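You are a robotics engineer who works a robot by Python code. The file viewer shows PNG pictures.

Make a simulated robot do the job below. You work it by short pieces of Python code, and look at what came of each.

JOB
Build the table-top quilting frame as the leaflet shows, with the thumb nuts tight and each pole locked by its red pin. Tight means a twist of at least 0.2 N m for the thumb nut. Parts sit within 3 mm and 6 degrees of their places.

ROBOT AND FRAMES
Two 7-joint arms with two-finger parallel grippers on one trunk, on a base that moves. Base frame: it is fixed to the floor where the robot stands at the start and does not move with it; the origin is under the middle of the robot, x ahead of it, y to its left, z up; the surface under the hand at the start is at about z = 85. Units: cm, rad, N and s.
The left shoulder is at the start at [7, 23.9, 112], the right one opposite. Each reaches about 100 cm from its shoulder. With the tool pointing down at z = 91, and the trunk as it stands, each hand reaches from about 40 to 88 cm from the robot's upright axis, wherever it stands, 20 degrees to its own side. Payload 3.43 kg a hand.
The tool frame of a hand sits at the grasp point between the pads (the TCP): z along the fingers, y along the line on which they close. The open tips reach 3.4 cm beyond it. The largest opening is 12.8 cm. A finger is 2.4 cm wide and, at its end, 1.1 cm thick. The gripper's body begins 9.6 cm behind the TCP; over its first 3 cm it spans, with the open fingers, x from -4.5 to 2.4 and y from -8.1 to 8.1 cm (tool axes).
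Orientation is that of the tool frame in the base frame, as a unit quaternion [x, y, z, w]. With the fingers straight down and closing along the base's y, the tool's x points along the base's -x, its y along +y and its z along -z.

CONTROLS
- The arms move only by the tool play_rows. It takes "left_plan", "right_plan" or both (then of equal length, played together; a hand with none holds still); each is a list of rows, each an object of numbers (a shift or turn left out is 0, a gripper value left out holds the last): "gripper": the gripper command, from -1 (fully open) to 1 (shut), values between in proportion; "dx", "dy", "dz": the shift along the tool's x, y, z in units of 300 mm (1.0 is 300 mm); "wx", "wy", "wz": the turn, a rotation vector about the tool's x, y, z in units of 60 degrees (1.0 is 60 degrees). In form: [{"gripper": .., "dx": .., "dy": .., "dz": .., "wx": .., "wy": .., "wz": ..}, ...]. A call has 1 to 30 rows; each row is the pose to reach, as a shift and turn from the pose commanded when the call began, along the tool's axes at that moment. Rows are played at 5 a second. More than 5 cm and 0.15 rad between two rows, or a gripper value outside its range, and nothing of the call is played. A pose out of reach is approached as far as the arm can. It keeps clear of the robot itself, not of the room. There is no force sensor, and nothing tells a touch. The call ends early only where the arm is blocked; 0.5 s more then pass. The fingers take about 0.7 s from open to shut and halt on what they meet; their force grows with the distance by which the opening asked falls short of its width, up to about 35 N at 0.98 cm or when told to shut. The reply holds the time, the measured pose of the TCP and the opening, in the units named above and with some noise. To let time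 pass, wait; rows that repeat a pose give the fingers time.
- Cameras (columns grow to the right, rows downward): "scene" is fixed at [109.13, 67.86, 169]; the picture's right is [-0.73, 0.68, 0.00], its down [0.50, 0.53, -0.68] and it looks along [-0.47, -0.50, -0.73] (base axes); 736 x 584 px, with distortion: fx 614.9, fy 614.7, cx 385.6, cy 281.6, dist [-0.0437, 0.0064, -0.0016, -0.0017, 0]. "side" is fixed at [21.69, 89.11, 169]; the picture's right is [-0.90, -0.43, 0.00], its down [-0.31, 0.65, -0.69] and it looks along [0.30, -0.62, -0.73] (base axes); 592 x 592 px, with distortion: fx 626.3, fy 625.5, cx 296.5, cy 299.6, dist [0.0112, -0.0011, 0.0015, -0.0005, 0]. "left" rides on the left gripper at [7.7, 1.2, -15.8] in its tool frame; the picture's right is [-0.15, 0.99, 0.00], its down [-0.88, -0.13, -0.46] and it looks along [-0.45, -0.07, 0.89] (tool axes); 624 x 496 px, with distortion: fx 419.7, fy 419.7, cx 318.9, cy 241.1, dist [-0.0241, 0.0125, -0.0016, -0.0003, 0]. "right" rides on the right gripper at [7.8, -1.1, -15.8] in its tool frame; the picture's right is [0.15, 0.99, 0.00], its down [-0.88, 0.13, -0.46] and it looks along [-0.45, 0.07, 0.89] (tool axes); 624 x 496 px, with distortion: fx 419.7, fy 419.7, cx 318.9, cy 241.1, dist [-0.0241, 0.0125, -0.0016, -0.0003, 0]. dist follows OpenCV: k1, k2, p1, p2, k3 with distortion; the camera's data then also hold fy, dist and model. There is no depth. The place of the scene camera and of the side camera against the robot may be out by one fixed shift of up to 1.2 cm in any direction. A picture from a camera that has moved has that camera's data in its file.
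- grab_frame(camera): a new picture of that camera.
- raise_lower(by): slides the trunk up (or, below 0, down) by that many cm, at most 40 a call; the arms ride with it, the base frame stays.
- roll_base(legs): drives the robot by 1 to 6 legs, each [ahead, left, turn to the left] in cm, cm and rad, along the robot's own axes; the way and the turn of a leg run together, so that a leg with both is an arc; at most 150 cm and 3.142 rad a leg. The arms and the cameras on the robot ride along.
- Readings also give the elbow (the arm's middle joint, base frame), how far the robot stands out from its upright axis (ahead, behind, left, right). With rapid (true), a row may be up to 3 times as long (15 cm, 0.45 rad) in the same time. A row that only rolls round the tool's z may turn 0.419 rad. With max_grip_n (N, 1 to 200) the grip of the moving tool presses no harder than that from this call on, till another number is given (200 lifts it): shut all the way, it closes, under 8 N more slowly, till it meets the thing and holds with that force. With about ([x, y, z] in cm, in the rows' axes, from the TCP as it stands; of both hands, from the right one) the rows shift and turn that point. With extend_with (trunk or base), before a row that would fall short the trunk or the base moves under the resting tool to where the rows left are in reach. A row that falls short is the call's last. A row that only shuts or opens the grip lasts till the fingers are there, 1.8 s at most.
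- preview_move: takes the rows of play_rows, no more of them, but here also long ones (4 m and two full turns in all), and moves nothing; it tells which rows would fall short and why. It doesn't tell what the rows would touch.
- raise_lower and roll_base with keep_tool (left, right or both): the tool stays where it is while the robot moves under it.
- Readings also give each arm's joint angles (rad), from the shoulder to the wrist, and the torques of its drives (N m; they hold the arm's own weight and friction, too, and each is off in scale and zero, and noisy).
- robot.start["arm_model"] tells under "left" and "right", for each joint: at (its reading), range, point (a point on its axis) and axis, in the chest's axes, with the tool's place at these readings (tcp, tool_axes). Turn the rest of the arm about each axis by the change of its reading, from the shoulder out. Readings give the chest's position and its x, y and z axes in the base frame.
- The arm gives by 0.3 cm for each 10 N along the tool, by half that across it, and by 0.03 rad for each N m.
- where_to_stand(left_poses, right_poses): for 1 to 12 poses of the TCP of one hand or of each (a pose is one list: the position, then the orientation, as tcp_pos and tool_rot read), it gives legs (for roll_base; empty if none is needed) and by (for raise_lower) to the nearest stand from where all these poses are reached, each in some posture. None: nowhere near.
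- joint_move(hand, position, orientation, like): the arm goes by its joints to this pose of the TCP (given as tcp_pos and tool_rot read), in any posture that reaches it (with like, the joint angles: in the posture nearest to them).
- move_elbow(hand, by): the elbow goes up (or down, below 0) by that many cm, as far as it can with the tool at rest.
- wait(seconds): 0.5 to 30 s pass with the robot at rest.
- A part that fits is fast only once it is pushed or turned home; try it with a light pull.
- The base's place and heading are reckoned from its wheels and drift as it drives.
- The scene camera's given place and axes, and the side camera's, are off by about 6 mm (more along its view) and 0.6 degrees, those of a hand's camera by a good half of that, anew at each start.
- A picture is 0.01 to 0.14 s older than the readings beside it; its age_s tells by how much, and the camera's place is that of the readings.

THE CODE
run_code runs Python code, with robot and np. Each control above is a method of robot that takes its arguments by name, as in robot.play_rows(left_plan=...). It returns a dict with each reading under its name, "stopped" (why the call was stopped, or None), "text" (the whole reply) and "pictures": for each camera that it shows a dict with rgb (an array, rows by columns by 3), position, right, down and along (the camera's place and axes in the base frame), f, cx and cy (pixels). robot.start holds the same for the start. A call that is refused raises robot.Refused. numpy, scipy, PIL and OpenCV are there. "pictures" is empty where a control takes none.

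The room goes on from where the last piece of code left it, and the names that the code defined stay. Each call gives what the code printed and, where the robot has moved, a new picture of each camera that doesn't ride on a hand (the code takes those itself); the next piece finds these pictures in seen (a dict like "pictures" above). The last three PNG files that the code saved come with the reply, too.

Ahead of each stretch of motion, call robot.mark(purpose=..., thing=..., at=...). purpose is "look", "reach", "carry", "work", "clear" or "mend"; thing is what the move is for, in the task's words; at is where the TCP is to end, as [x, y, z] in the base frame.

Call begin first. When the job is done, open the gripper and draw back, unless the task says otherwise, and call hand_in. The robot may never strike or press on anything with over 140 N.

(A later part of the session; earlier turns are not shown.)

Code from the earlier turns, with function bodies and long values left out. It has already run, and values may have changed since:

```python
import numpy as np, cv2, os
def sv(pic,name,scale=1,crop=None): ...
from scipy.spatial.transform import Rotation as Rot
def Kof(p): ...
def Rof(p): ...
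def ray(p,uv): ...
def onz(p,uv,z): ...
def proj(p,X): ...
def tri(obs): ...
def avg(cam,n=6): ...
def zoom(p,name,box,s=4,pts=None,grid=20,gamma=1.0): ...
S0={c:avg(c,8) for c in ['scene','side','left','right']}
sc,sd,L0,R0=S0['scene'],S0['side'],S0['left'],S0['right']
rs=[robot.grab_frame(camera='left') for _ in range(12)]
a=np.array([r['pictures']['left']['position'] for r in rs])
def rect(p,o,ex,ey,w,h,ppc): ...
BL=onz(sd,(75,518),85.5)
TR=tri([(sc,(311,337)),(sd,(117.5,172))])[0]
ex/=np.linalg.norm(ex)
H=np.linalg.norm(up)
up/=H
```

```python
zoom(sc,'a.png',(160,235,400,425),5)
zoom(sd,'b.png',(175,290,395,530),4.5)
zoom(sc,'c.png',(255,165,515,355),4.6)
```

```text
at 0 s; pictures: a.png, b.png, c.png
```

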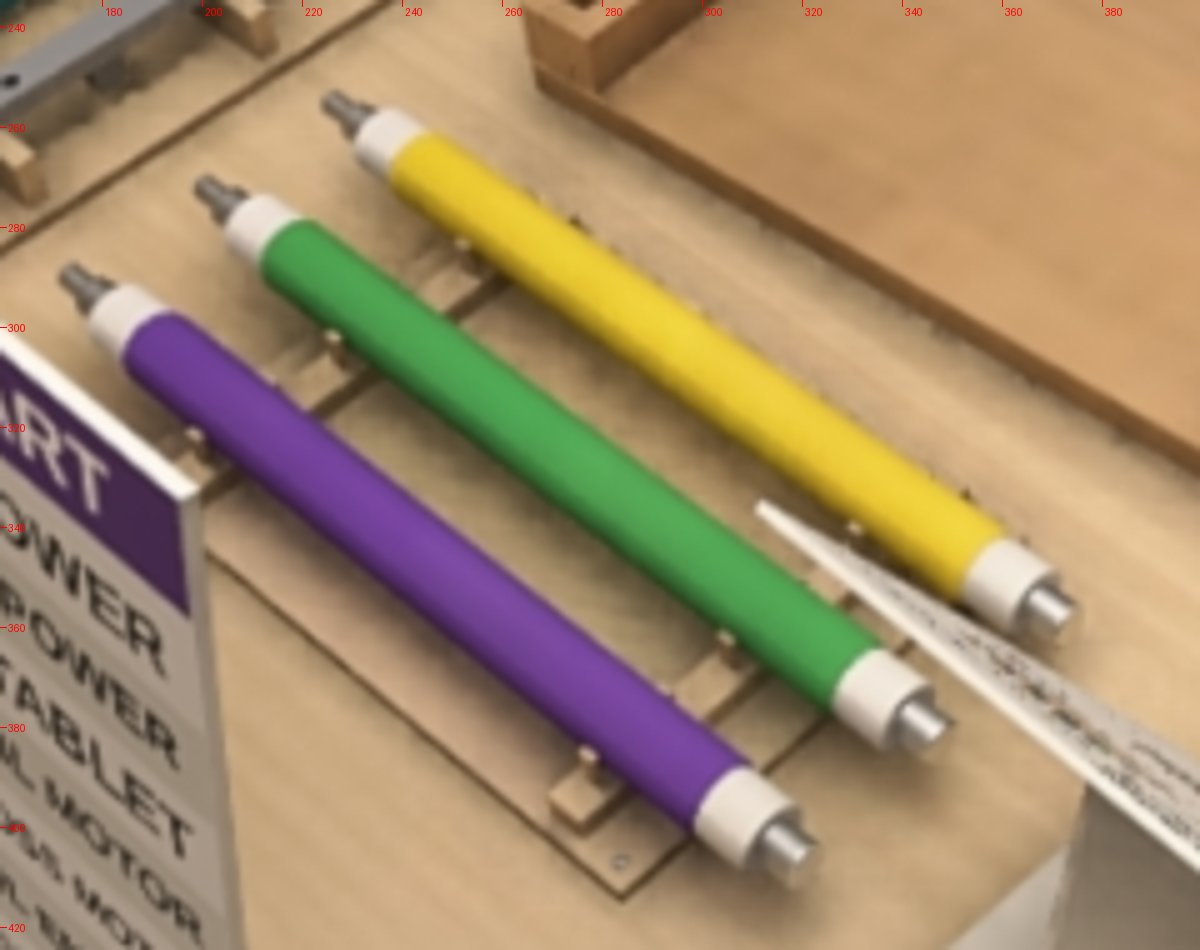

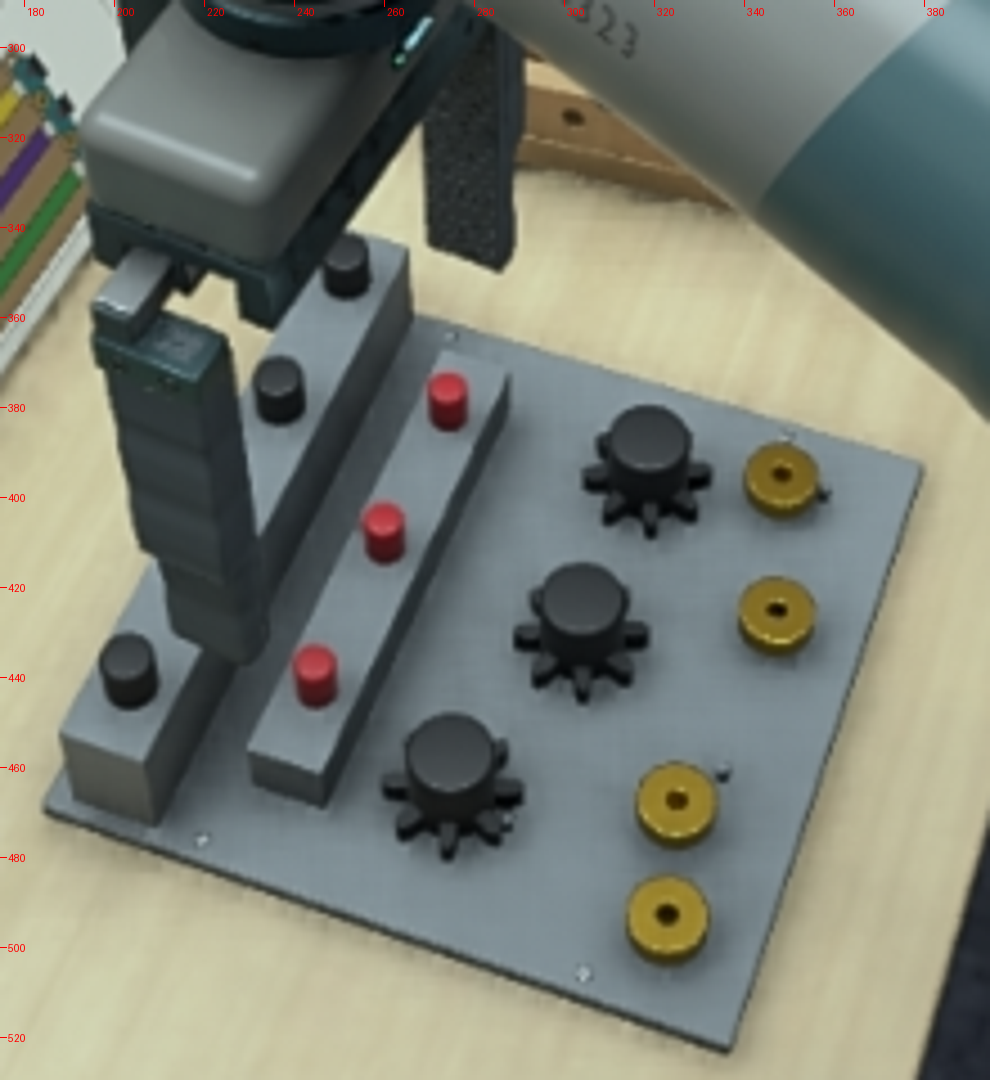

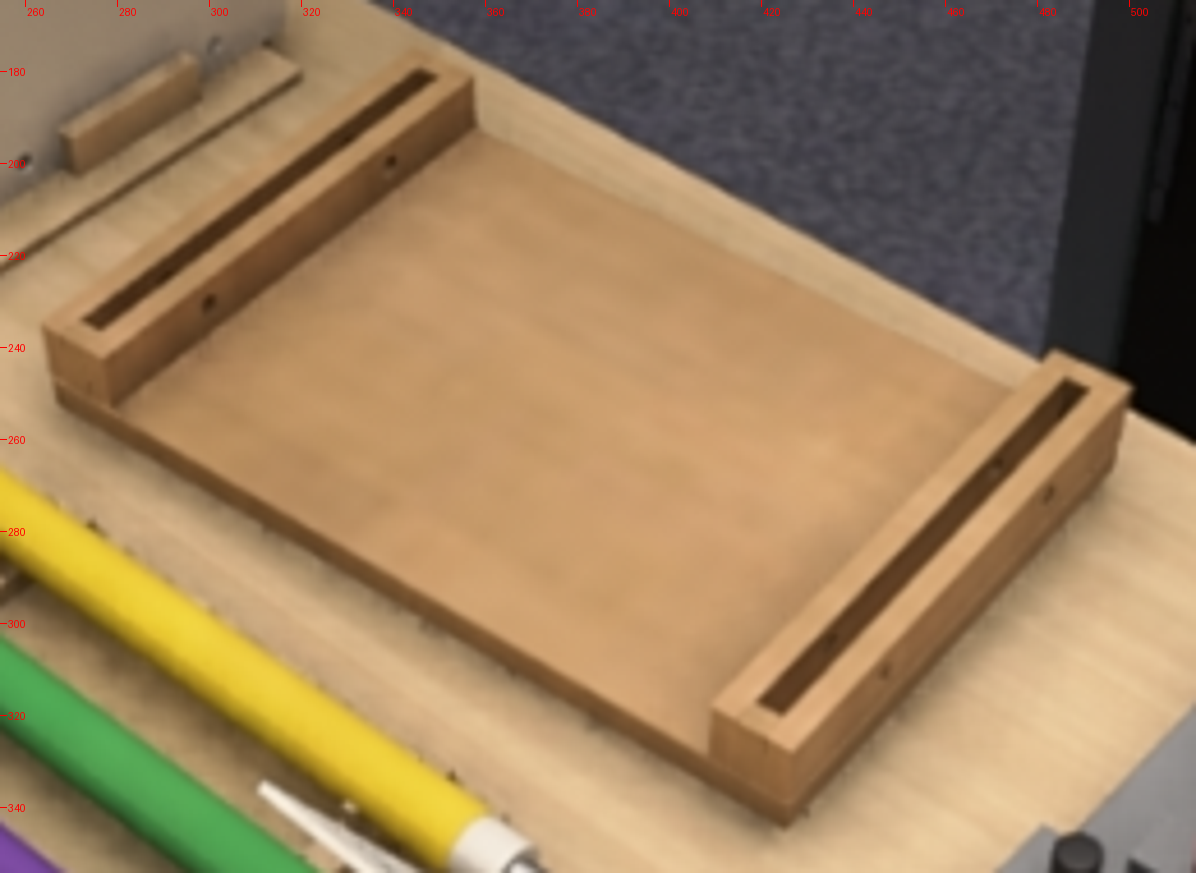

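```python
from scipy.optimize import least_squares
from scipy.sparse import lil_matrix
IM={'sc0':dict(sc,cam='scene'),'sd0':dict(sd,cam='side'),'L0':dict(L0,cam='left'),'R0':dict(R0,cam='right')}
OBS={}
def add(img,box,s,sig=0.5,**pts):
    for k,(x,y) in pts.items(): OBS.setdefault(k,{})[img]=(box[0]+x/s-.5,box[1]+y/s-.5,sig)
add('sc0',(95,90),4.5,AsF=(730,225),AsN=(855,158),BsF=(614,160),BsN=(740,98),AhF=(743,495),AhN=(930,382),t1=(115,683),t2=(207,652),t3=(263,597),t4=(350,568),g1=(301,725),g2=(445,636),
 RsFm=(800,652),RsFp=(820,660),RsNm=(1130,403),RsNp=(1148,412),RiF=(924,633),RiN=(1102,495),RtFp=(820,688),RtNp=(1184,411),rkF=(270,890),rkN=(1015,408),AbF=(668,568))
add('sd0',(235,80),5,AsF=(795,166),AsN=(973,199),BsF=(839,81),BsN=(1011,110),AhF=(709,435),AhN=(972,490),t1=(211,191),t2=(274,219),t3=(357,221),t4=(422,249),g1=(221,294),g2=(373,326),
 RsFm=(467,510),RsFp=(463,526),RsNm=(990,602),RsNp=(988,619),RiF=(568,590),RiN=(853,642),RtFp=(428,540),RtNp=(1009,645),rkF=(95,378),rkN=(1021,578),AbF=(606,441))
add('R0',(0,0),3.5,RiN=(396,68),RiF=(477,480),AhF=(27,379),AbF=(92,512))
add('R0',(300,0),3.5,n1=(945,74),scNm=(836,89),scFm=(728,508),LsFm=(413,631),LsFp=(447,632),LtFm=(372,663),LtFp=(482,663),r1=(947,485),p1=(845,653),p2=(1021,661),k1=(964,243),yE=(341,897),gE=(319,1031),pE=(299,1153))
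add('L0',(0,0),3.2,n1=(367,244),n2=(522,136),n3=(810,96),n4=(937,18),scNm=(313,281),scNp=(1033,78),scFp=(1131,527),trNm=(213,103),k1=(454,405),k2=(683,344),k3=(940,354),r2=(764,591),r3=(956,543),p2=(714,789),p3=(902,747),p4=(1096,705),LoF=(174,741),LsFm=(177,912),LsFp=(207,903),LtFm=(163,946))
add('sc0',(400,230),4.5,n1=(635,369),n2=(772,414),n3=(943,533),n4=(1048,571),scNm=(566,367),scNp=(1066,656),trNm=(617,293),trNp=(1137,586),trFp=(837,1015),k1=(609,424),k2=(769,519),k3=(910,650),r1=(540,533),r2=(679,617),r3=(826,706),p1=(401,540),p2=(542,626),p3=(689,720),p4=(846,821),LsFm=(88,397),LsFp=(111,409),LtFm=(45,403),LtFp=(124,443),LoN=(373,191),LoF=(213,363),LsNm=(392,77),LsNp=(413,88))
add('sc0',(160,235),5,yE=(1056,617),gE=(933,734),pE=(797,857))
add('sd0',(175,290),4.5,n1=(782,474),n2=(777,610),n3=(677,799),n4=(667,914),scNm=(788,435),scFm=(451,336),scFp=(202,839),scNp=(584,973),trNm=(921,465),trNp=(729,1048),trFp=(44,806),k1=(650,437),k2=(583,594),k3=(449,747),r1=(447,387),r2=(383,517),r3=(315,660),p1=(346,251),p2=(279,374),p4=(127,653),LoN=(573,117))
CAMS=['scene','side','left','right']
CORR={c:np.zeros(6) for c in CAMS}; ICORR={}
def orth(R):
    u,_,vt=np.linalg.svd(R);return u@vt
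def cpose(p,c,ic=None):
    R=orth(Rof(p)); o=np.array(p['position'],float)
    if ic is not None: c=c+ic
    return o+c[:3]@R, Rot.from_rotvec(c[3:]).as_matrix().T@R
def fix(p,name=None):
    if isinstance(p,str): name=p;p=IM[p]
    o,R=cpose(p,CORR[p['cam']],ICORR.get(name))
    return dict(p,position=o,right=R[0],down=R[1],along=R[2])
def pj(p,o,R,X):
    Xc=(X-o)@R.T;x=Xc[...,0]/Xc[...,2];y=Xc[...,1]/Xc[...,2]
    k1,k2,p1,p2,k3=p['dist'];r2=x*x+y*y;f=1+k1*r2+k2*r2*r2
    return np.stack([(x*f+2*p1*x*y+p2*(r2+2*x*x))*p['f']+p['cx'],(y*f+p1*(r2+2*y*y)+2*p2*x*y)*p['fy']+p['cy']],-1)
PT={}; EXTRA=[]
ISIG=np.array([.04]*3+[.0012]*3)
def BA(verbose=True,thr=1.5):
    names=[k for k,v in OBS.items() if len(v)>=2]
    imgs=[i for i in IM if IM[i]['cam'] in('left','right') and any(i in OBS[n] for n in names)]
    X0=np.array([tri([(fix(i),o[:2]) for i,o in OBS[n].items()])[0] for n in names])
    x0=np.r_[np.concatenate([CORR[c] for c in CAMS]),np.zeros(6*len(imgs)),X0.ravel()]
    by={i:[(j,)+OBS[n][i] for j,n in enumerate(names) if i in OBS[n]] for i in IM}
    by={i:np.array(v) for i,v in by.items() if v}
    csig=np.r_[[.8]*3,[.008]*3,[.8]*3,[.008]*3,[.25]*3,[.005]*3,[.25]*3,[.005]*3]
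    def un(x): return {c:x[6*i:6*i+6] for i,c in enumerate(CAMS)},{n:x[24+6*i:30+6*i] for i,n in enumerate(imgs)},x[24+6*len(imgs):].reshape(-1,3)
    def f(x,det=False):
        C,IC,X=un(x);out=[x[:24]/csig,(x[24:24+6*len(imgs)].reshape(-1,6)/ISIG).ravel()];D={}
        for i,a in by.items():
            o,R=cpose(IM[i],C[IM[i]['cam']],IC.get(i))
            e=pj(IM[i],o,R,X[a[:,0].astype(int)])-a[:,1:3];D[i]=e
            r=e/a[:,3:4]; r=r/(1+(r/3)**2)**.25
            out.append(r.ravel())
        for g in EXTRA: out.append(np.ravel(g(C,dict(zip(names,X)))))
        return D if det else np.concatenate(out)
    s=least_squares(f,x0,x_scale='jac',method='lm')
    C,IC,X=un(s.x);CORR.update(C);ICORR.update(IC);PT.update(dict(zip(names,X)))
    D=f(s.x,True)
    if verbose:
        cov=np.linalg.inv(s.jac.T@s.jac);sd_=np.sqrt(np.diag(cov))
        for k,c in enumerate(CAMS): print(c,C[c][:3],np.degrees(C[c][3:]),'+-',sd_[6*k:6*k+3],np.degrees(sd_[6*k+3:6*k+6]))
        for i,e in D.items():
            print(i,'rms %.2f'%np.sqrt((e**2).mean()),[(names[int(j)],np.round(q,1).tolist()) for j,q in zip(by[i][:,0],e) if np.abs(q).max()>thr], (IC[i][:3],np.degrees(IC[i][3:])) if i in IC else '')
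BA()
for k,v in PT.items(): print(k,v)
```

```text
scene [ 0.75 -0.11  0.07] [0.7  0.03 0.36] +- [0.37 0.42 0.47] [0.22 0.19 0.19]
side [-0.31  0.5  -0.77] [-0.02  0.01 -0.07] +- [0.37 0.34 0.45] [0.19 0.2  0.2 ]
left [-0.1   0.18  0.  ] [0.18 0.29 0.17] +- [0.21 0.21 0.19] [0.23 0.21 0.18]
right [-0.   -0.11  0.06] [-0.19 -0.05 -0.17] +- [0.22 0.21 0.19] [0.23 0.2  0.17]
sc0 rms 2.17 [('LoN', [0.4, 21.8])] 
sd0 rms 0.20 [] 
L0 rms 0.17 [] (array([-0.,  0.,  0.]), array([0.01, 0.02, 0.01]))
R0 rms 0.22 [] (array([-0., -0.,  0.]), array([-0.01, -0.  , -0.01]))
AsF [ 55.04 -26.49 100.48]
AsN [ 47.52 -27.37 100.34]
BsF [ 55.82 -34.57 100.38]
BsN [ 48.3  -35.38 100.28]
AhF [ 57.23 -25.95  86.73]
AhN [ 45.23 -26.94  86.75]
t1 [ 85.79 -32.05  88.57]
t2 [ 81.87 -31.1   88.58]
t3 [ 78.23 -32.8   88.52]
t4 [ 74.35 -31.87  88.53]
g1 [ 81.18 -24.02  88.57]
g2 [ 73.65 -24.8   88.53]
RsFm [ 63.41 -12.19  89.5 ]
RsFp [ 63.11 -11.13  89.5 ]
RsNm [ 41.41 -15.92  89.42]
RsNp [ 41.17 -14.91  89.33]
RiF [ 57.98 -10.75  88.14]
RiN [ 46.08 -12.52  88.26]
RtFp [64.12 -9.78 89.38]
RtNp [ 39.89 -13.74  89.29]
rkF [ 85.96 -20.03  84.9 ]
rkN [ 41.89 -24.61  84.64]
AbF [ 62.03 -25.58  85.21]
n1 [39.13 34.59 86.4 ]
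scNm [39.91 32.05 85.08]
scFm [53.   33.31 85.07]
LsFm [57.83 22.23 89.39]
LsFp [57.67 23.35 89.4 ]
LtFm [59.12 21.15 89.33]
LtFp [58.54 24.83 89.4 ]
r1 [50.48 38.12 89.17]
p1 [55.8  35.74 91.3 ]
p2 [55.16 41.55 91.3 ]
k1 [43.55 36.25 88.04]
yE [68.81 22.48 88.2 ]
gE [74.84 23.08 88.18]
pE [80.88 23.65 88.22]
n2 [37.15 39.75 86.37]
n3 [37.35 47.71 86.38]
n4 [36.03 51.42 86.35]
scNp [37.8  53.73 85.  ]
scFp [50.89 55.02 85.05]
trNm [35.02 30.94 84.86]
k2 [42.91 43.14 88.1 ]
k3 [44.25 50.16 88.16]
r2 [49.92 43.98 89.3 ]
r3 [49.32 49.78 89.3 ]
p3 [54.58 47.36 91.25]
p4 [54.08 53.18 91.28]
LoF [52.37 23.87 88.18]
trNp [32.78 53.86 84.75]
trFp [56.2  56.16 84.88]
LoN [49.92 29.01 94.72]
at 0 s; pictures: none, as the robot has not moved
```

```python
OBS['LoF']['sd0']=OBS['LoN'].pop('sd0')
BA()
AM=robot.start['arm_model']
def fk(h,q,full=False):
    m=AM[h];R=np.eye(3);t=np.zeros(3);pts=[];axs=[]
    for i in range(7):
        a=np.array(m['axis'][i],float);a/=np.linalg.norm(a);p=np.array(m['point'][i],float)
        pts.append(R@p+t);axs.append(R@a)
        Ri=Rot.from_rotvec(a*(q[i]-m['at'][i])).as_matrix()
        t=R@(p-Ri@p)+t;R=R@Ri
    P_=R@np.array(m['tcp'])+t;Rt=R@orth(np.array(m['tool_axes']).T)
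    return (P_,Rt,np.array(pts),np.array(axs)) if full else (P_,Rt)
def ik(h,pos,R,q0,chest,w=0.02):
    lo,hi=np.array(AM[h]['range']).T
    def f(q):
        p,Rt=fk(h,q)
        return np.r_[(p+chest-pos),30*Rot.from_matrix(Rt@R.T).as_rotvec(),w*(q-q0),0.02*((q-(lo+hi)/2)/((hi-lo)/2))**4*3]
    s=least_squares(f,np.clip(q0,lo+1e-3,hi-1e-3),bounds=(lo,hi))
    return s.x,np.linalg.norm(s.fun[:6])
D2R=np.pi/180
def Rz(a): return Rot.from_euler('z',a,degrees=True).as_matrix()
def Ry(a): return Rot.from_euler('y',a,degrees=True).as_matrix()
def Rx(a): return Rot.from_euler('x',a,degrees=True).as_matrix()
DOWN=np.diag([-1.,1,-1])
def ori(yaw,tilt=0):  # tilt>0: fingers lean along heading yaw (camera on the low side); tilt<0: camera on the high side
    return Rz(yaw)@Ry(-tilt)@DOWN
qR=np.array(robot.start['right_joint angles']);qL=np.array(robot.start['left_joint angles'])
ch=np.array([0.33,12.3,111.94])
def seq(h,q,lst,ch=ch):
    for n,p,R in lst:
        q,e=ik(h,np.array(p,float),R,q,ch)
        pts=fk(h,q,True)[2]+ch
        print('%-10s err %.2f'%(n,e),q,'elbow',pts[3].round(0),'wrist',pts[5].round(0))
    return q
seq('right',qR,[('plateA',(51.3,-27,96),ori(6)),('slotL',(46.8,21,100),ori(9.7)),('plateB',(52,-35,96),ori(6)),('slotR',(52.3,-13.5,98),ori(9.7)),
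 ('mid',(50,10,112),ori(10,20)),('peg1',(54,35.6,92.5),ori(6,40)),('mid',(50,10,112),ori(50,0)),('mid',(47,-16,112),ori(-40,-20)),('insR up',(47,-20,90.5),ori(-80.3,-50)),
 ('pole',(76,4,91),ori(90,0)),('knob3',(44.2,50.2,89),ori(45,0)),('mid',(50,0,112),ori(90,20)),('kn ins',(45,-21,98),ori(99.7,90)),('kn ins',(60,-18,98),ori(99.7,90)),('teal',(78,-32,90.5),ori(6))])
print()
seq('left',qL,[('peg',(52.4,53,92.5),ori(6,40)),('mid',(45,40,105),ori(50,0)),('insL up',(40,27,90.5),ori(99.7,-50)),('insL up',(52,29,90.5),ori(99.7,-50)),('nut',(36,51,88.5),ori(0)),('stud',(43,20,104),ori(0)),('studR',(56,-13,104),ori(0)),('pin',(60,-14,104),ori(0))])
```

```text
scene [ 0.71 -0.21  0.03] [0.65 0.05 0.32] +- [0.37 0.42 0.47] [0.22 0.19 0.19]
side [-0.4   0.56 -0.65] [ 0.01  0.05 -0.11] +- [0.37 0.34 0.44] [0.19 0.2  0.2 ]
left [-0.09  0.17  0.  ] [0.18 0.29 0.16] +- [0.21 0.21 0.19] [0.22 0.21 0.18]
right [-0.01 -0.11  0.05] [-0.19 -0.04 -0.17] +- [0.22 0.21 0.19] [0.23 0.2  0.17]
sc0 rms 0.27 [] 
sd0 rms 0.17 [] 
L0 rms 0.17 [] (array([-0.,  0.,  0.]), array([0.01, 0.02, 0.01]))
R0 rms 0.23 [] (array([-0., -0.,  0.]), array([-0.01, -0.  , -0.01]))
plateA     err 0.00 [ 1.86  1.16 -1.73  2.   -1.42  1.63 -2.41] elbow [ 26. -50. 117.] wrist [ 51. -27. 120.]
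slotL      err 0.00 [ 1.97  0.09 -1.7   1.81 -1.2   1.4  -1.65] elbow [ 47. -12. 128.] wrist [ 47.  21. 124.]
plateB     err 0.00 [ 1.92  1.25 -1.8   1.87 -1.44  1.64 -2.64] elbow [ 23. -52. 117.] wrist [ 52. -35. 120.]
slotR      err 0.00 [ 1.95  0.87 -1.8   2.04 -1.33  1.52 -2.18] elbow [ 35. -43. 122.] wrist [ 52. -13. 122.]
mid        err 0.00 [ 2.21  0.39 -1.66  2.04 -1.32  1.41 -1.68] elbow [ 40. -25. 136.] wrist [ 42.   9. 134.]
peg1       err 0.00 [ 1.79 -0.27 -1.8   1.69 -2.06  1.48 -1.2 ] elbow [ 47.   3. 120.] wrist [ 39.  34. 111.]
mid        err 0.00 [ 2.07  0.33 -1.57  1.78 -1.07  1.63 -2.56] elbow [ 43. -23. 132.] wrist [ 50.  10. 136.]
mid        err 0.00 [ 2.23  0.94 -1.87  1.84 -0.79  1.7  -1.53] elbow [ 30. -45. 128.] wrist [ 53. -21. 134.]
insR up    err 0.00 [ 1.52  1.33 -1.69  1.89 -0.76  1.18 -1.43] elbow [ 20. -53. 111.] wrist [ 50. -38. 106.]
pole       err 15.72 [ 2.13  0.11 -2.55  1.73 -1.57  0.59 -3.  ] elbow [ 45. -15. 132.] wrist [ 60.   4. 109.]
knob3      err 6.73 [ 1.58 -0.4  -1.57  1.29 -1.58  1.43 -2.24] elbow [ 45.   8. 112.] wrist [ 44.  42. 112.]
mid        err 3.84 [ 1.45  0.49 -0.68  2.05 -1.28  2.01 -3.  ] elbow [ 46. -30. 110.] wrist [ 47.  -7. 134.]
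kn ins     err 15.71 [ 0.57  0.21  0.77  2.1  -0.81  2.01 -3.  ] elbow [ 31. -23.  78.] wrist [ 40. -41. 106.]
kn ins     err 22.26 [ 0.7   0.17  0.61  1.9  -1.12  2.01 -3.  ] elbow [ 36. -21.  82.] wrist [ 50. -38. 108.]
teal       err 1.54 [ 1.61  0.65 -1.59  0.87 -1.57  1.57 -3.  ] elbow [ 43. -35. 113.] wrist [ 77. -31. 114.]

peg        err 0.00 [-0.58  1.91  0.34  2.42  0.8  -0.99  1.48] elbow [ 18.  76. 123.] wrist [ 37.  51. 111.]
mid        err 0.00 [-0.61  2.28  0.84  2.19  2.09 -1.32  1.91] elbow [ 26.  67. 135.] wrist [ 45.  40. 129.]
insL up    err 0.00 [-0.85  2.22  0.36  2.49  2.2  -0.02  2.28] elbow [ 29.  69. 128.] wrist [ 37.  45. 106.]
insL up    err 0.00 [-1.08  2.17  0.72  2.12  2.51 -0.36  2.  ] elbow [ 31.  70. 122.] wrist [ 49.  47. 106.]
nut        err 0.00 [-0.43  2.    0.17  2.47  1.61 -1.09  1.01] elbow [ 17.  75. 128.] wrist [ 36.  51. 112.]
stud       err 2.18 [-1.15  2.57  1.55  2.2   1.98 -1.49  1.62] elbow [ 41.  57. 127.] wrist [ 43.  23. 128.]
studR      err 29.95 [-1.15  2.57  1.43  2.07  1.87 -0.94  1.48] elbow [ 42.  57. 127.] wrist [ 48.  24. 125.]
pin        err 31.53 [-1.15  2.57  1.41  2.03  1.86 -0.92  1.43] elbow [ 42.  57. 127.] wrist [ 50.  24. 125.]
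at 0 s; pictures: none, as the robot has not moved
```

```python
from scipy.spatial.transform import Slerp
from scipy.ndimage import gaussian_filter1d
CMD={'left':[np.array([45.56,52.19,110.73]),DOWN.copy(),12.8],'right':[np.array([51.26,9.83,120.59]),DOWN.copy(),12.8]}
LAST=[robot.start]; LOG=[]
def gv(w): return float(np.clip(1-2*w/12.8,-1,1))
def plan(h,wps,v=20.,w=0.66,blend=2.0,vend=None,acc=45.):
    p0,R0_,w0=CMD[h]
    Ps=[p0];Rs=[R0_];Ws=[w0];Vs=[]
    for wp in wps:
        Ps.append(np.array(wp[0],float) if wp[0] is not None else Ps[-1]);Rs.append(wp[1] if len(wp)>1 and wp[1] is not None else Rs[-1])
        Ws.append(wp[2] if len(wp)>2 and wp[2] is not None else Ws[-1]);Vs.append(wp[3] if len(wp)>3 else v)
    Rr=Rot.from_matrix(np.array(Rs));Ps=np.array(Ps)
    L=[max(np.linalg.norm(Ps[i+1]-Ps[i]),(Rr[i].inv()*Rr[i+1]).magnitude()*20/w,1e-3) for i in range(len(wps))]
    s=np.r_[0,np.cumsum(L)];N=max(200,int(s[-1]*20));ss=np.linspace(0,s[-1],N);ds=ss[1]
    Pp=np.stack([np.interp(ss,s,Ps[:,k]) for k in range(3)],1);Q=Slerp(s,Rr)(ss).as_quat()
    for i in range(1,N):
        if Q[i]@Q[i-1]<0:Q[i]*=-1
    if blend>0 and len(wps)>1:
        def sm(A):
            n=len(A)-1;E=np.r_[2*A[0]-A[n:0:-1],A,2*A[-1]-A[-2::-1]]
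            return gaussian_filter1d(E,min(blend/ds,n/4),axis=0,mode='nearest')[n:2*n+1]
        Pp=sm(Pp);Q=sm(Q)
    Wd=np.interp(ss,s,Ws);V=np.array(Vs,float)[np.clip(np.searchsorted(s,ss,'right')-1,0,len(Vs)-1)]
    V[0]=min(V[0],3);V[-1]=min(V[-1],vend or 1.5)
    for i in range(1,N):V[i]=min(V[i],np.sqrt(V[i-1]**2+2*acc*ds))
    for i in range(N-2,-1,-1):V[i]=min(V[i],np.sqrt(V[i+1]**2+2*acc*.7*ds))
    t=np.r_[0,np.cumsum(ds/((V[1:]+V[:-1])/2))];n=max(1,int(np.ceil(t[-1]/.2)))
    out=[]
    for tt in np.linspace(0,t[-1],n+1)[1:]:
        f=lambda A:np.array([np.interp(tt,t,A[:,k]) for k in range(A.shape[1])])
        out.append((f(Pp),Rot.from_quat(f(Q)).as_matrix(),float(np.interp(tt,t,Wd))))
    out[-1]=(Ps[-1],Rs[-1],Ws[-1])
    return out
def rows(h,poses):
    p0,R0_,_=CMD[h];o=[]
    for p,R,wd in poses:
        d=R0_.T@(p-p0)/30;r=Rot.from_matrix(R0_.T@R).as_rotvec()/(np.pi/3)
        o.append(dict(gripper=gv(wd),dx=float(d[0]),dy=float(d[1]),dz=float(d[2]),wx=float(r[0]),wy=float(r[1]),wz=float(r[2])))
    return o
def meas(h,r=None):
    r=r or LAST[0];return np.array(r[h+'_tcp_pos'],float),Rot.from_quat(r[h+'_tool_rot']).as_matrix()
def report(h):
    r=LAST[0];p,R=meas(h)
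    print(h,'t',r['time_s'],'cmd',CMD[h][0],'meas-cmd',p-CMD[h][0],'rot err deg',np.degrees(Rot.from_matrix(R@CMD[h][1].T).as_rotvec()),'w',r[h+'_width'],'q',np.array(r[h+'_joint angles']),'tau',np.array(r[h+'_joint torques']),'elbow',r[h+'_elbow'],'chest',r['chest position'])
def play(pl,quiet=False,**kw):
    n=max(len(v) for v in pl.values())
    pl={h:v+[v[-1]]*(n-len(v)) for h,v in pl.items()}
    k=int(np.ceil(n/30));cuts=np.linspace(0,n,k+1).round().astype(int)
    for a,b in zip(cuts[:-1],cuts[1:]):
        r=robot.play_rows(**{h+'_plan':rows(h,v[a:b]) for h,v in pl.items()},**kw);LAST[0]=r
        for h,v in pl.items(): CMD[h]=list(v[b-1])
        LOG.append(({h:list(CMD[h]) for h in CMD},{k_:v_ for k_,v_ in r.items() if k_!='pictures'}))
        if r['stopped']:
            print('STOPPED',r['stopped']);print(r['text']);raise RuntimeError('stopped')
    if not quiet:
        for h in pl:report(h)
    return r
def prev(h,poses):
    idx=np.unique(np.linspace(0,len(poses)-1,min(30,len(poses))).round().astype(int))
    r=robot.preview_move(**{h+'_plan':rows(h,[poses[i] for i in idx])});print(len(poses),'rows;',r['text']);return r
def go(h,wps,kw={},**k): return play({h:plan(h,wps,**k)},**kw)
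def snap(cam,name,n=5):
    p=avg(cam,n);p['cam']=cam
    if cam in CMD:p['cmd']=list(CMD[cam]);p['meas']=meas(cam);p['width']=LAST[0][cam+'_width']
    IM[name]=p;return p
pl=plan('right',[((47,-19.5,114),ori(6))])
prev('right',pl)
robot.mark(purpose='reach',thing='side plate',at=[51.3,-26.9,97])
r=play({'right':pl});print(r['text']);print(r['pictures'].keys())
p=snap('right','R1');sv(p,'a.png',2)
for q,(P_,R_) in ((R0,meas('right',robot.start)),(p,meas('right')),(p,CMD['right'][:2])):
    print((q['position']-P_)@R_,np.round(Rof(q)@R_,4).tolist())
```

```text
10 rows; every row is in reach
right t 3.5 cmd [ 47.  -19.5 114. ] meas-cmd [-0.07  0.05  0.06] rot err deg [ 0.11  0.01 -0.04] w 12.8 q [ 2.07  0.74 -1.47  2.   -1.04  1.79 -1.9 ] tau [21.2  -3.98  8.44 -5.5   0.06 -0.07 -0.07] elbow [36.39, -50.4, 128.73] chest [0.3, 0.05, 112.05]
time_s: 3.5
left_tcp_pos: [45.55, 52.15, 110.76]
left_tool_rot: [-0.001, 1.0, -0.001, -0.001]
left_width: 12.81
left_joint angles: [-0.115, 2.073, 0.276, 1.826, 2.089, -1.571, 0.356]
left_joint torques: [13.21, 19.52, 8.97, -4.71, -0.05, -0.09, -0.1]
left_elbow: [12.32, 61.45, 133.14]
right_tcp_pos: [46.93, -19.45, 114.06]
right_tool_rot: [-0.052, 0.999, 0.001, 0.0]
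right_width: 12.8
right_joint angles: [2.073, 0.744, -1.471, 2.002, -1.04, 1.794, -1.902]
right_joint torques: [21.2, -3.98, 8.44, -5.5, 0.06, -0.07, -0.07]
right_elbow: [36.39, -50.4, 128.73]
right joints allow a turn about the tool's z of: [5.411, -1.222]
trunk travel left (down, up): [-60.0, 34.0]
robot x, y, heading: [0.14, 0.31, 0.002]
stands out: [51.7, 29.9, 69.5, 57.6]
chest position: [0.3, 0.05, 112.05]
chest axes: [[1.0, 0.0, -0.003], [0.0, 1.0, -0.0009], [0.003, 0.0009, 1.0]]
dict_keys([])
[  7.6   -1.3  -15.87] [[0.1464, 0.9892, 0.0004], [-0.8809, 0.1306, -0.4548], [-0.45, 0.0662, 0.8905]]
[  7.57  -1.27 -15.89] [[0.1433, 0.9897, -0.0013], [-0.8808, 0.127, -0.456], [-0.4511, 0.0665, 0.89]]
[  7.64  -1.24 -15.95] [[0.1426, 0.9898, -0.0033], [-0.8808, 0.1254, -0.4563], [-0.4513, 0.068, 0.8898]]
at 3 s; pictures: scene, side, a.png
```

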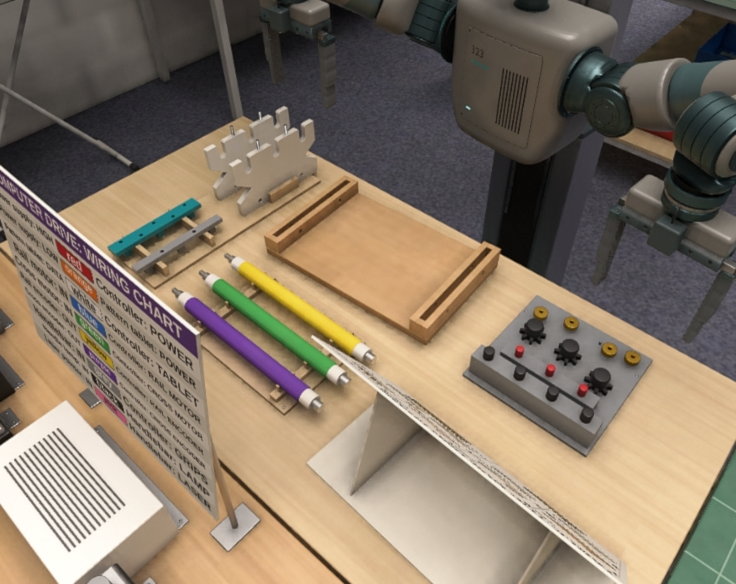

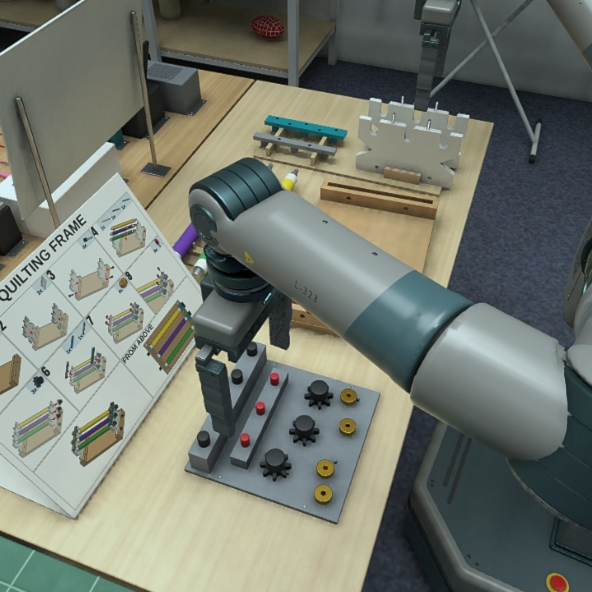

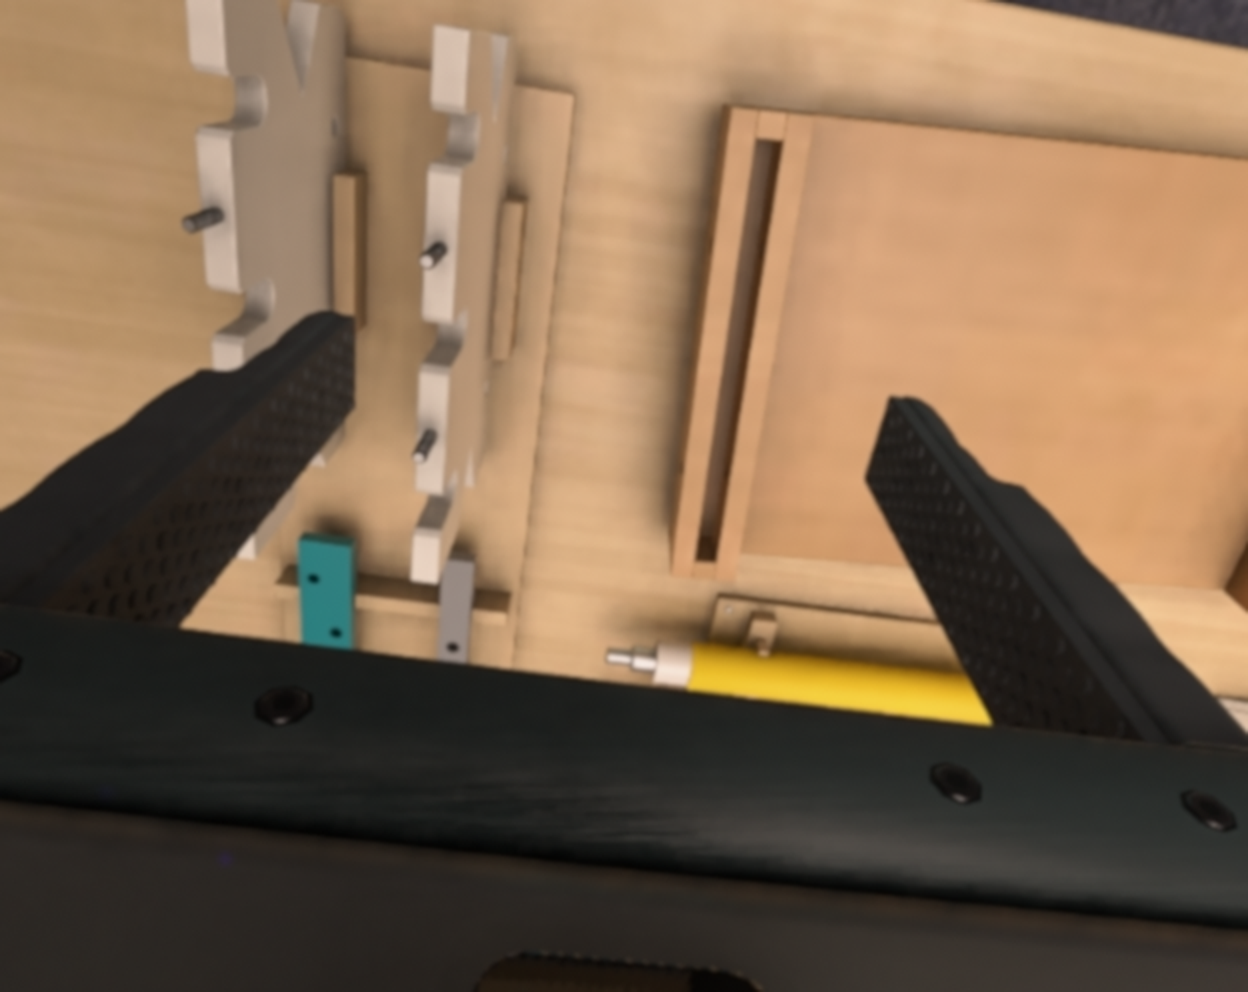

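```python
R1=IM['R1']
zoom(R1,'a.png',(80,0,300,180),6)
zoom(R1,'b.png',(130,150,400,350),4.8)
zoom(R1,'c.png',(325,40,425,300),4.5)
```

```text
at 3 s; pictures: a.png, b.png, c.png
```

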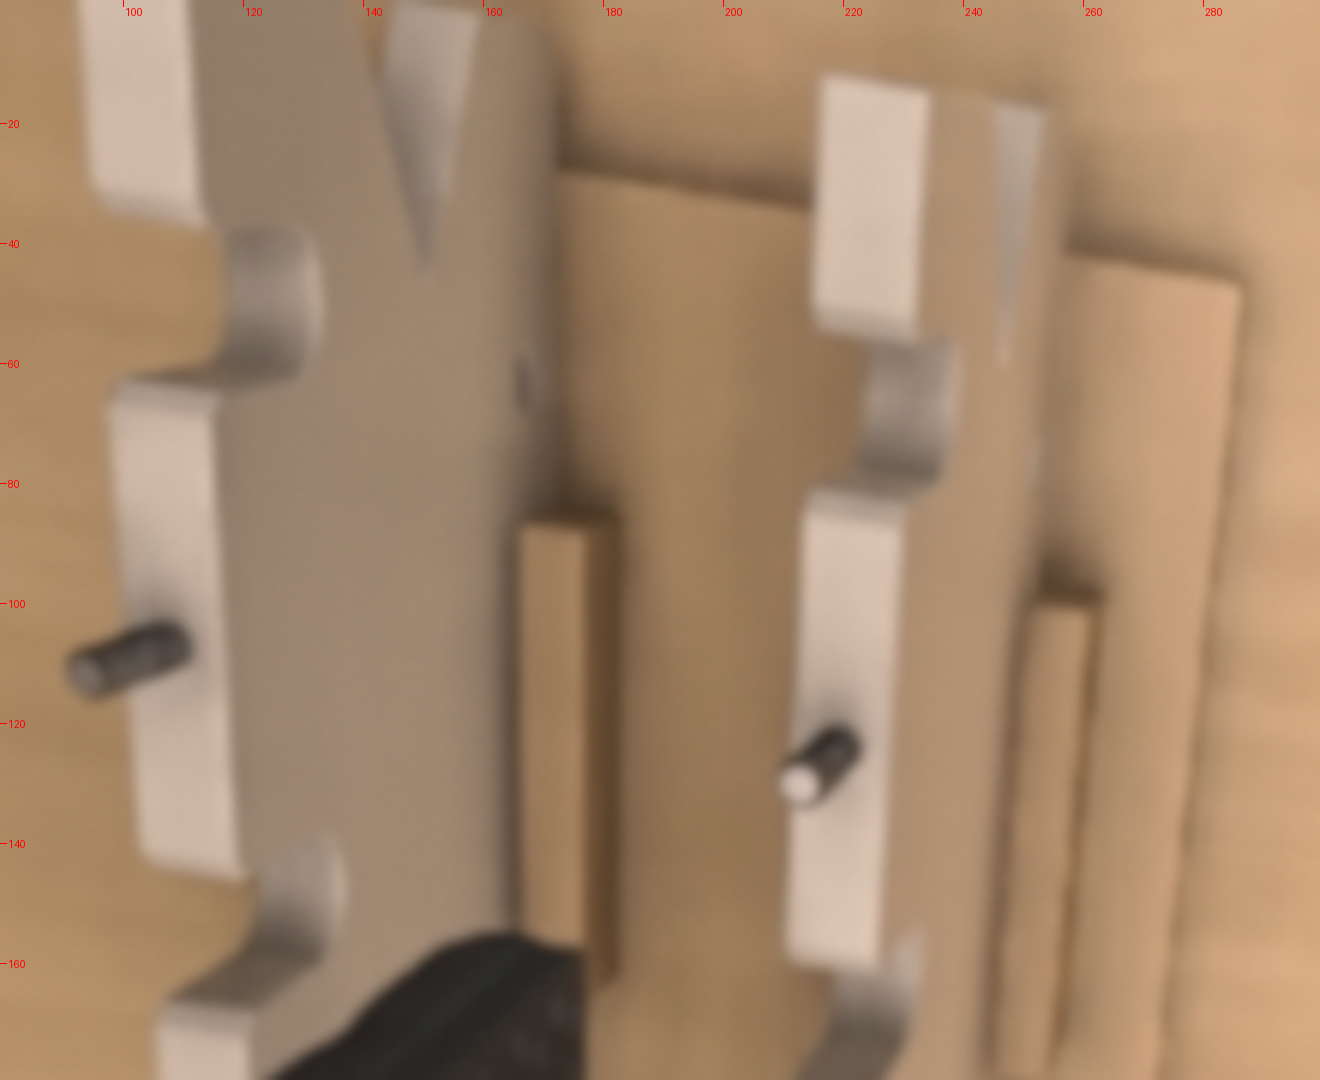

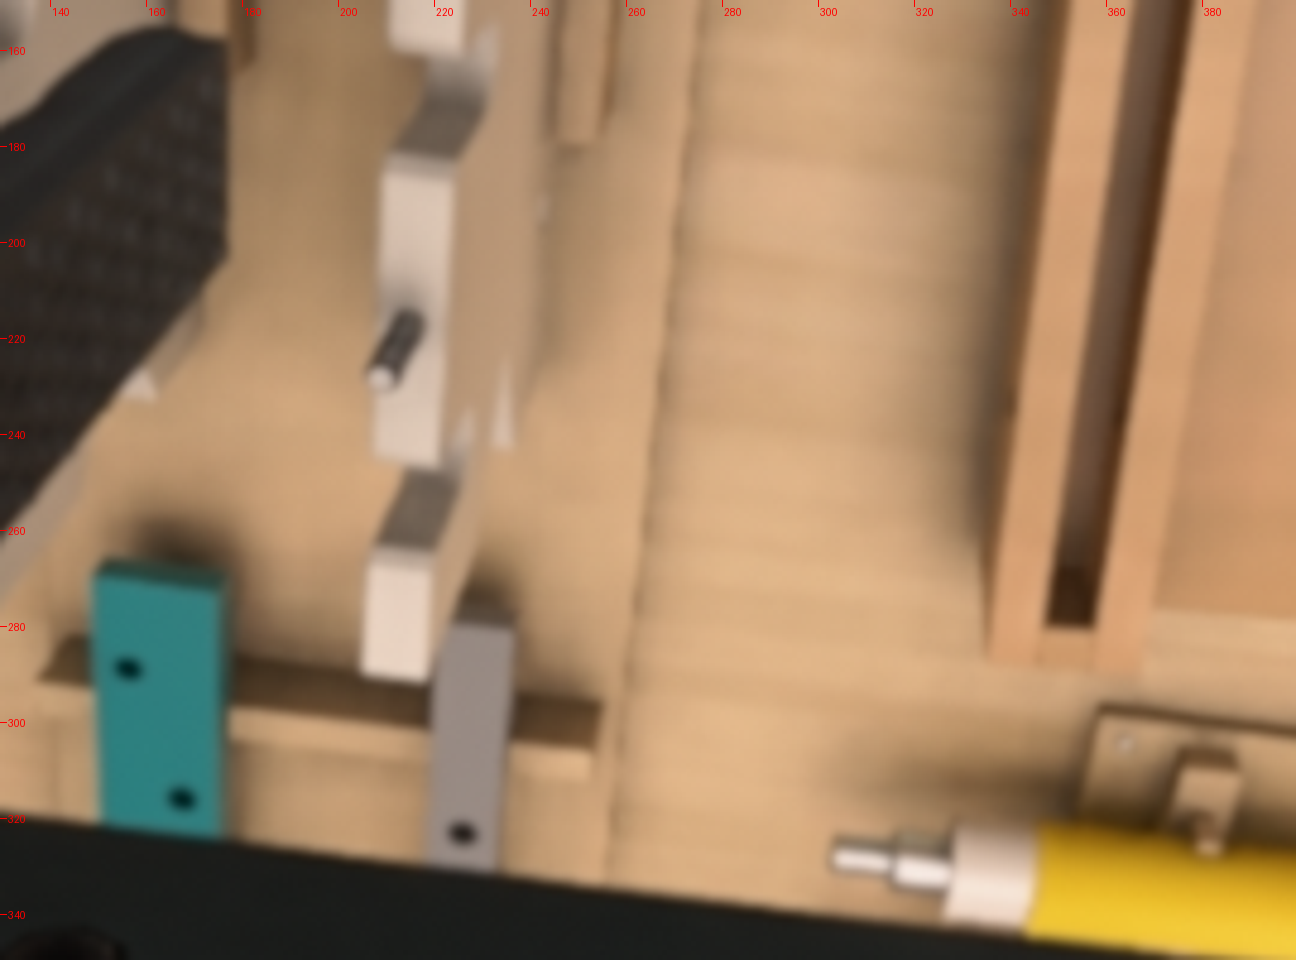

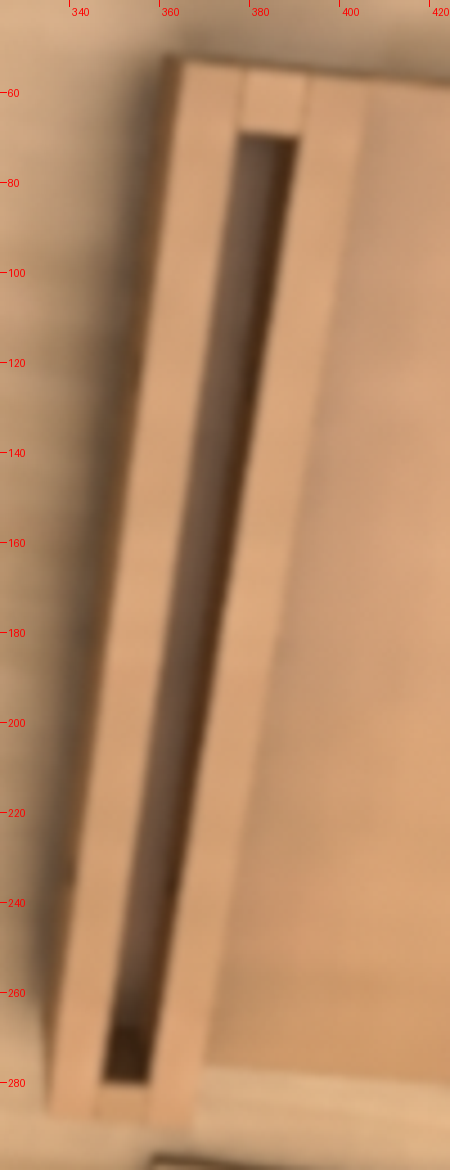

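```python
add('R1',(80,0),6,BsN=(87,676),AsN=(800,785),rkN=(1243,288),AtNm=(823,72),AtNp=(932,91))
add('R1',(130,150),4.8,AsF=(380,379),t5=(127,668),t4=(181,798),g2=(462,833),RsFm=(1045,626),RsFp=(1095,630),RtFp=(1138,672),AtFm=(361,676),AtFp=(427,684),RtFm=(988,660))
add('R1',(325,40),4.5,RsNm=(238,131),RsNp=(300,137),RtNm=(184,60))
add('sc0',(95,90),4.5,t5=(402,516),RtFm=(762,658))
add('sd0',(235,80),5,AtFp=(621,190),AtNp=(1139,285),sig=0.8)
add('sc0',(95,90),4.5,AtFm=(602,335),AtFp=(616,346),AtNm=(967,130),AtNp=(982,139),sig=0.8)
BA()
for k in ['AsF','AsN','BsF','BsN','AtFm','AtFp','AtNm','AtNp','AhF','AhN','AbF','RsFm','RsFp','RsNm','RsNp','RiF','RiN','LsFm','LsFp','LoF']:print(k,PT[k])
def tool_pts(name,uv,z=None,y=None,x=None,ref='meas'):
    p=fix(name);P_,R_=IM[name][ref][:2];d=ray(p,uv)@R_;o=(p['position']-P_)@R_
    k,val=(2,z) if z is not None else ((1,y) if y is not None else (0,x))
    return o+d*((val-o[k])/d[:,k])[:,None]
IM['R0']['meas']=meas('right',robot.start);IM['L0']['meas']=meas('left',robot.start)
ftR=np.array([(620/3.5-.5,553/3.5-.5),(620/3.5-.5,712/3.5-.5),(300+507/3.5-.5,693/3.5-.5),(300+465/3.5-.5,843/3.5-.5)])
print(tool_pts('R1',ftR,z=3.4))
zoom(R1,'a.png',(140,140,220,220),8);zoom(R1,'b.png',(410,180,490,260),8)
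zoom(L0,'c.png',(140,140,490,260),3.6)
```

```text
scene [ 0.83 -0.2   0.35] [0.75 0.06 0.39] +- [0.33 0.38 0.32] [0.18 0.16 0.15]
side [-0.16  0.68 -0.42] [ 0.15 -0.08 -0.12] +- [0.33 0.31 0.36] [0.16 0.18 0.16]
left [-0.12  0.18 -0.04] [0.13 0.24 0.1 ] +- [0.2  0.2  0.19] [0.22 0.2  0.15]
right [ 0.08 -0.05  0.08] [-0.12  0.04 -0.29] +- [0.21 0.2  0.19] [0.2  0.18 0.14]
sc0 rms 0.29 [('yE', [1.6, 0.1])] 
sd0 rms 0.20 [] 
L0 rms 0.17 [] (array([-0.,  0., -0.]), array([0.01, 0.01, 0.01]))
R0 rms 0.23 [] (array([ 0.  ,  0.01, -0.  ]), array([-0.05, -0.01,  0.01]))
R1 rms 0.08 [] (array([ 0.  , -0.01,  0.  ]), array([ 0.04,  0.01, -0.03]))
AsF [ 55.01 -26.12 100.81]
AsN [ 47.53 -26.87 100.72]
BsF [ 55.82 -34.02 100.8 ]
BsN [ 48.33 -34.88 100.66]
AtFm [ 62.35 -26.    98.64]
AtFp [ 62.26 -24.8   98.59]
AtNm [ 40.34 -28.12  98.53]
AtNp [ 40.23 -26.92  98.63]
AhF [ 57.21 -25.46  87.23]
AhN [ 45.3  -26.45  87.25]
AbF [ 61.98 -25.09  85.7 ]
RsFm [ 63.36 -11.91  89.88]
RsFp [ 63.09 -10.77  89.97]
RsNm [ 41.47 -15.52  89.87]
RsNp [ 41.26 -14.32  89.91]
RiF [ 57.94 -10.44  88.56]
RiN [ 46.14 -12.2   88.68]
LsFm [57.76 22.31 89.68]
LsFp [57.6  23.42 89.69]
LoF [52.33 23.95 88.48]
[[ 1.19 -6.96  3.4 ]
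 [-1.11 -6.97  3.4 ]
 [ 1.12  5.98  3.4 ]
 [-1.25  6.04  3.4 ]]
at 3 s; pictures: a.png, b.png, c.png
```

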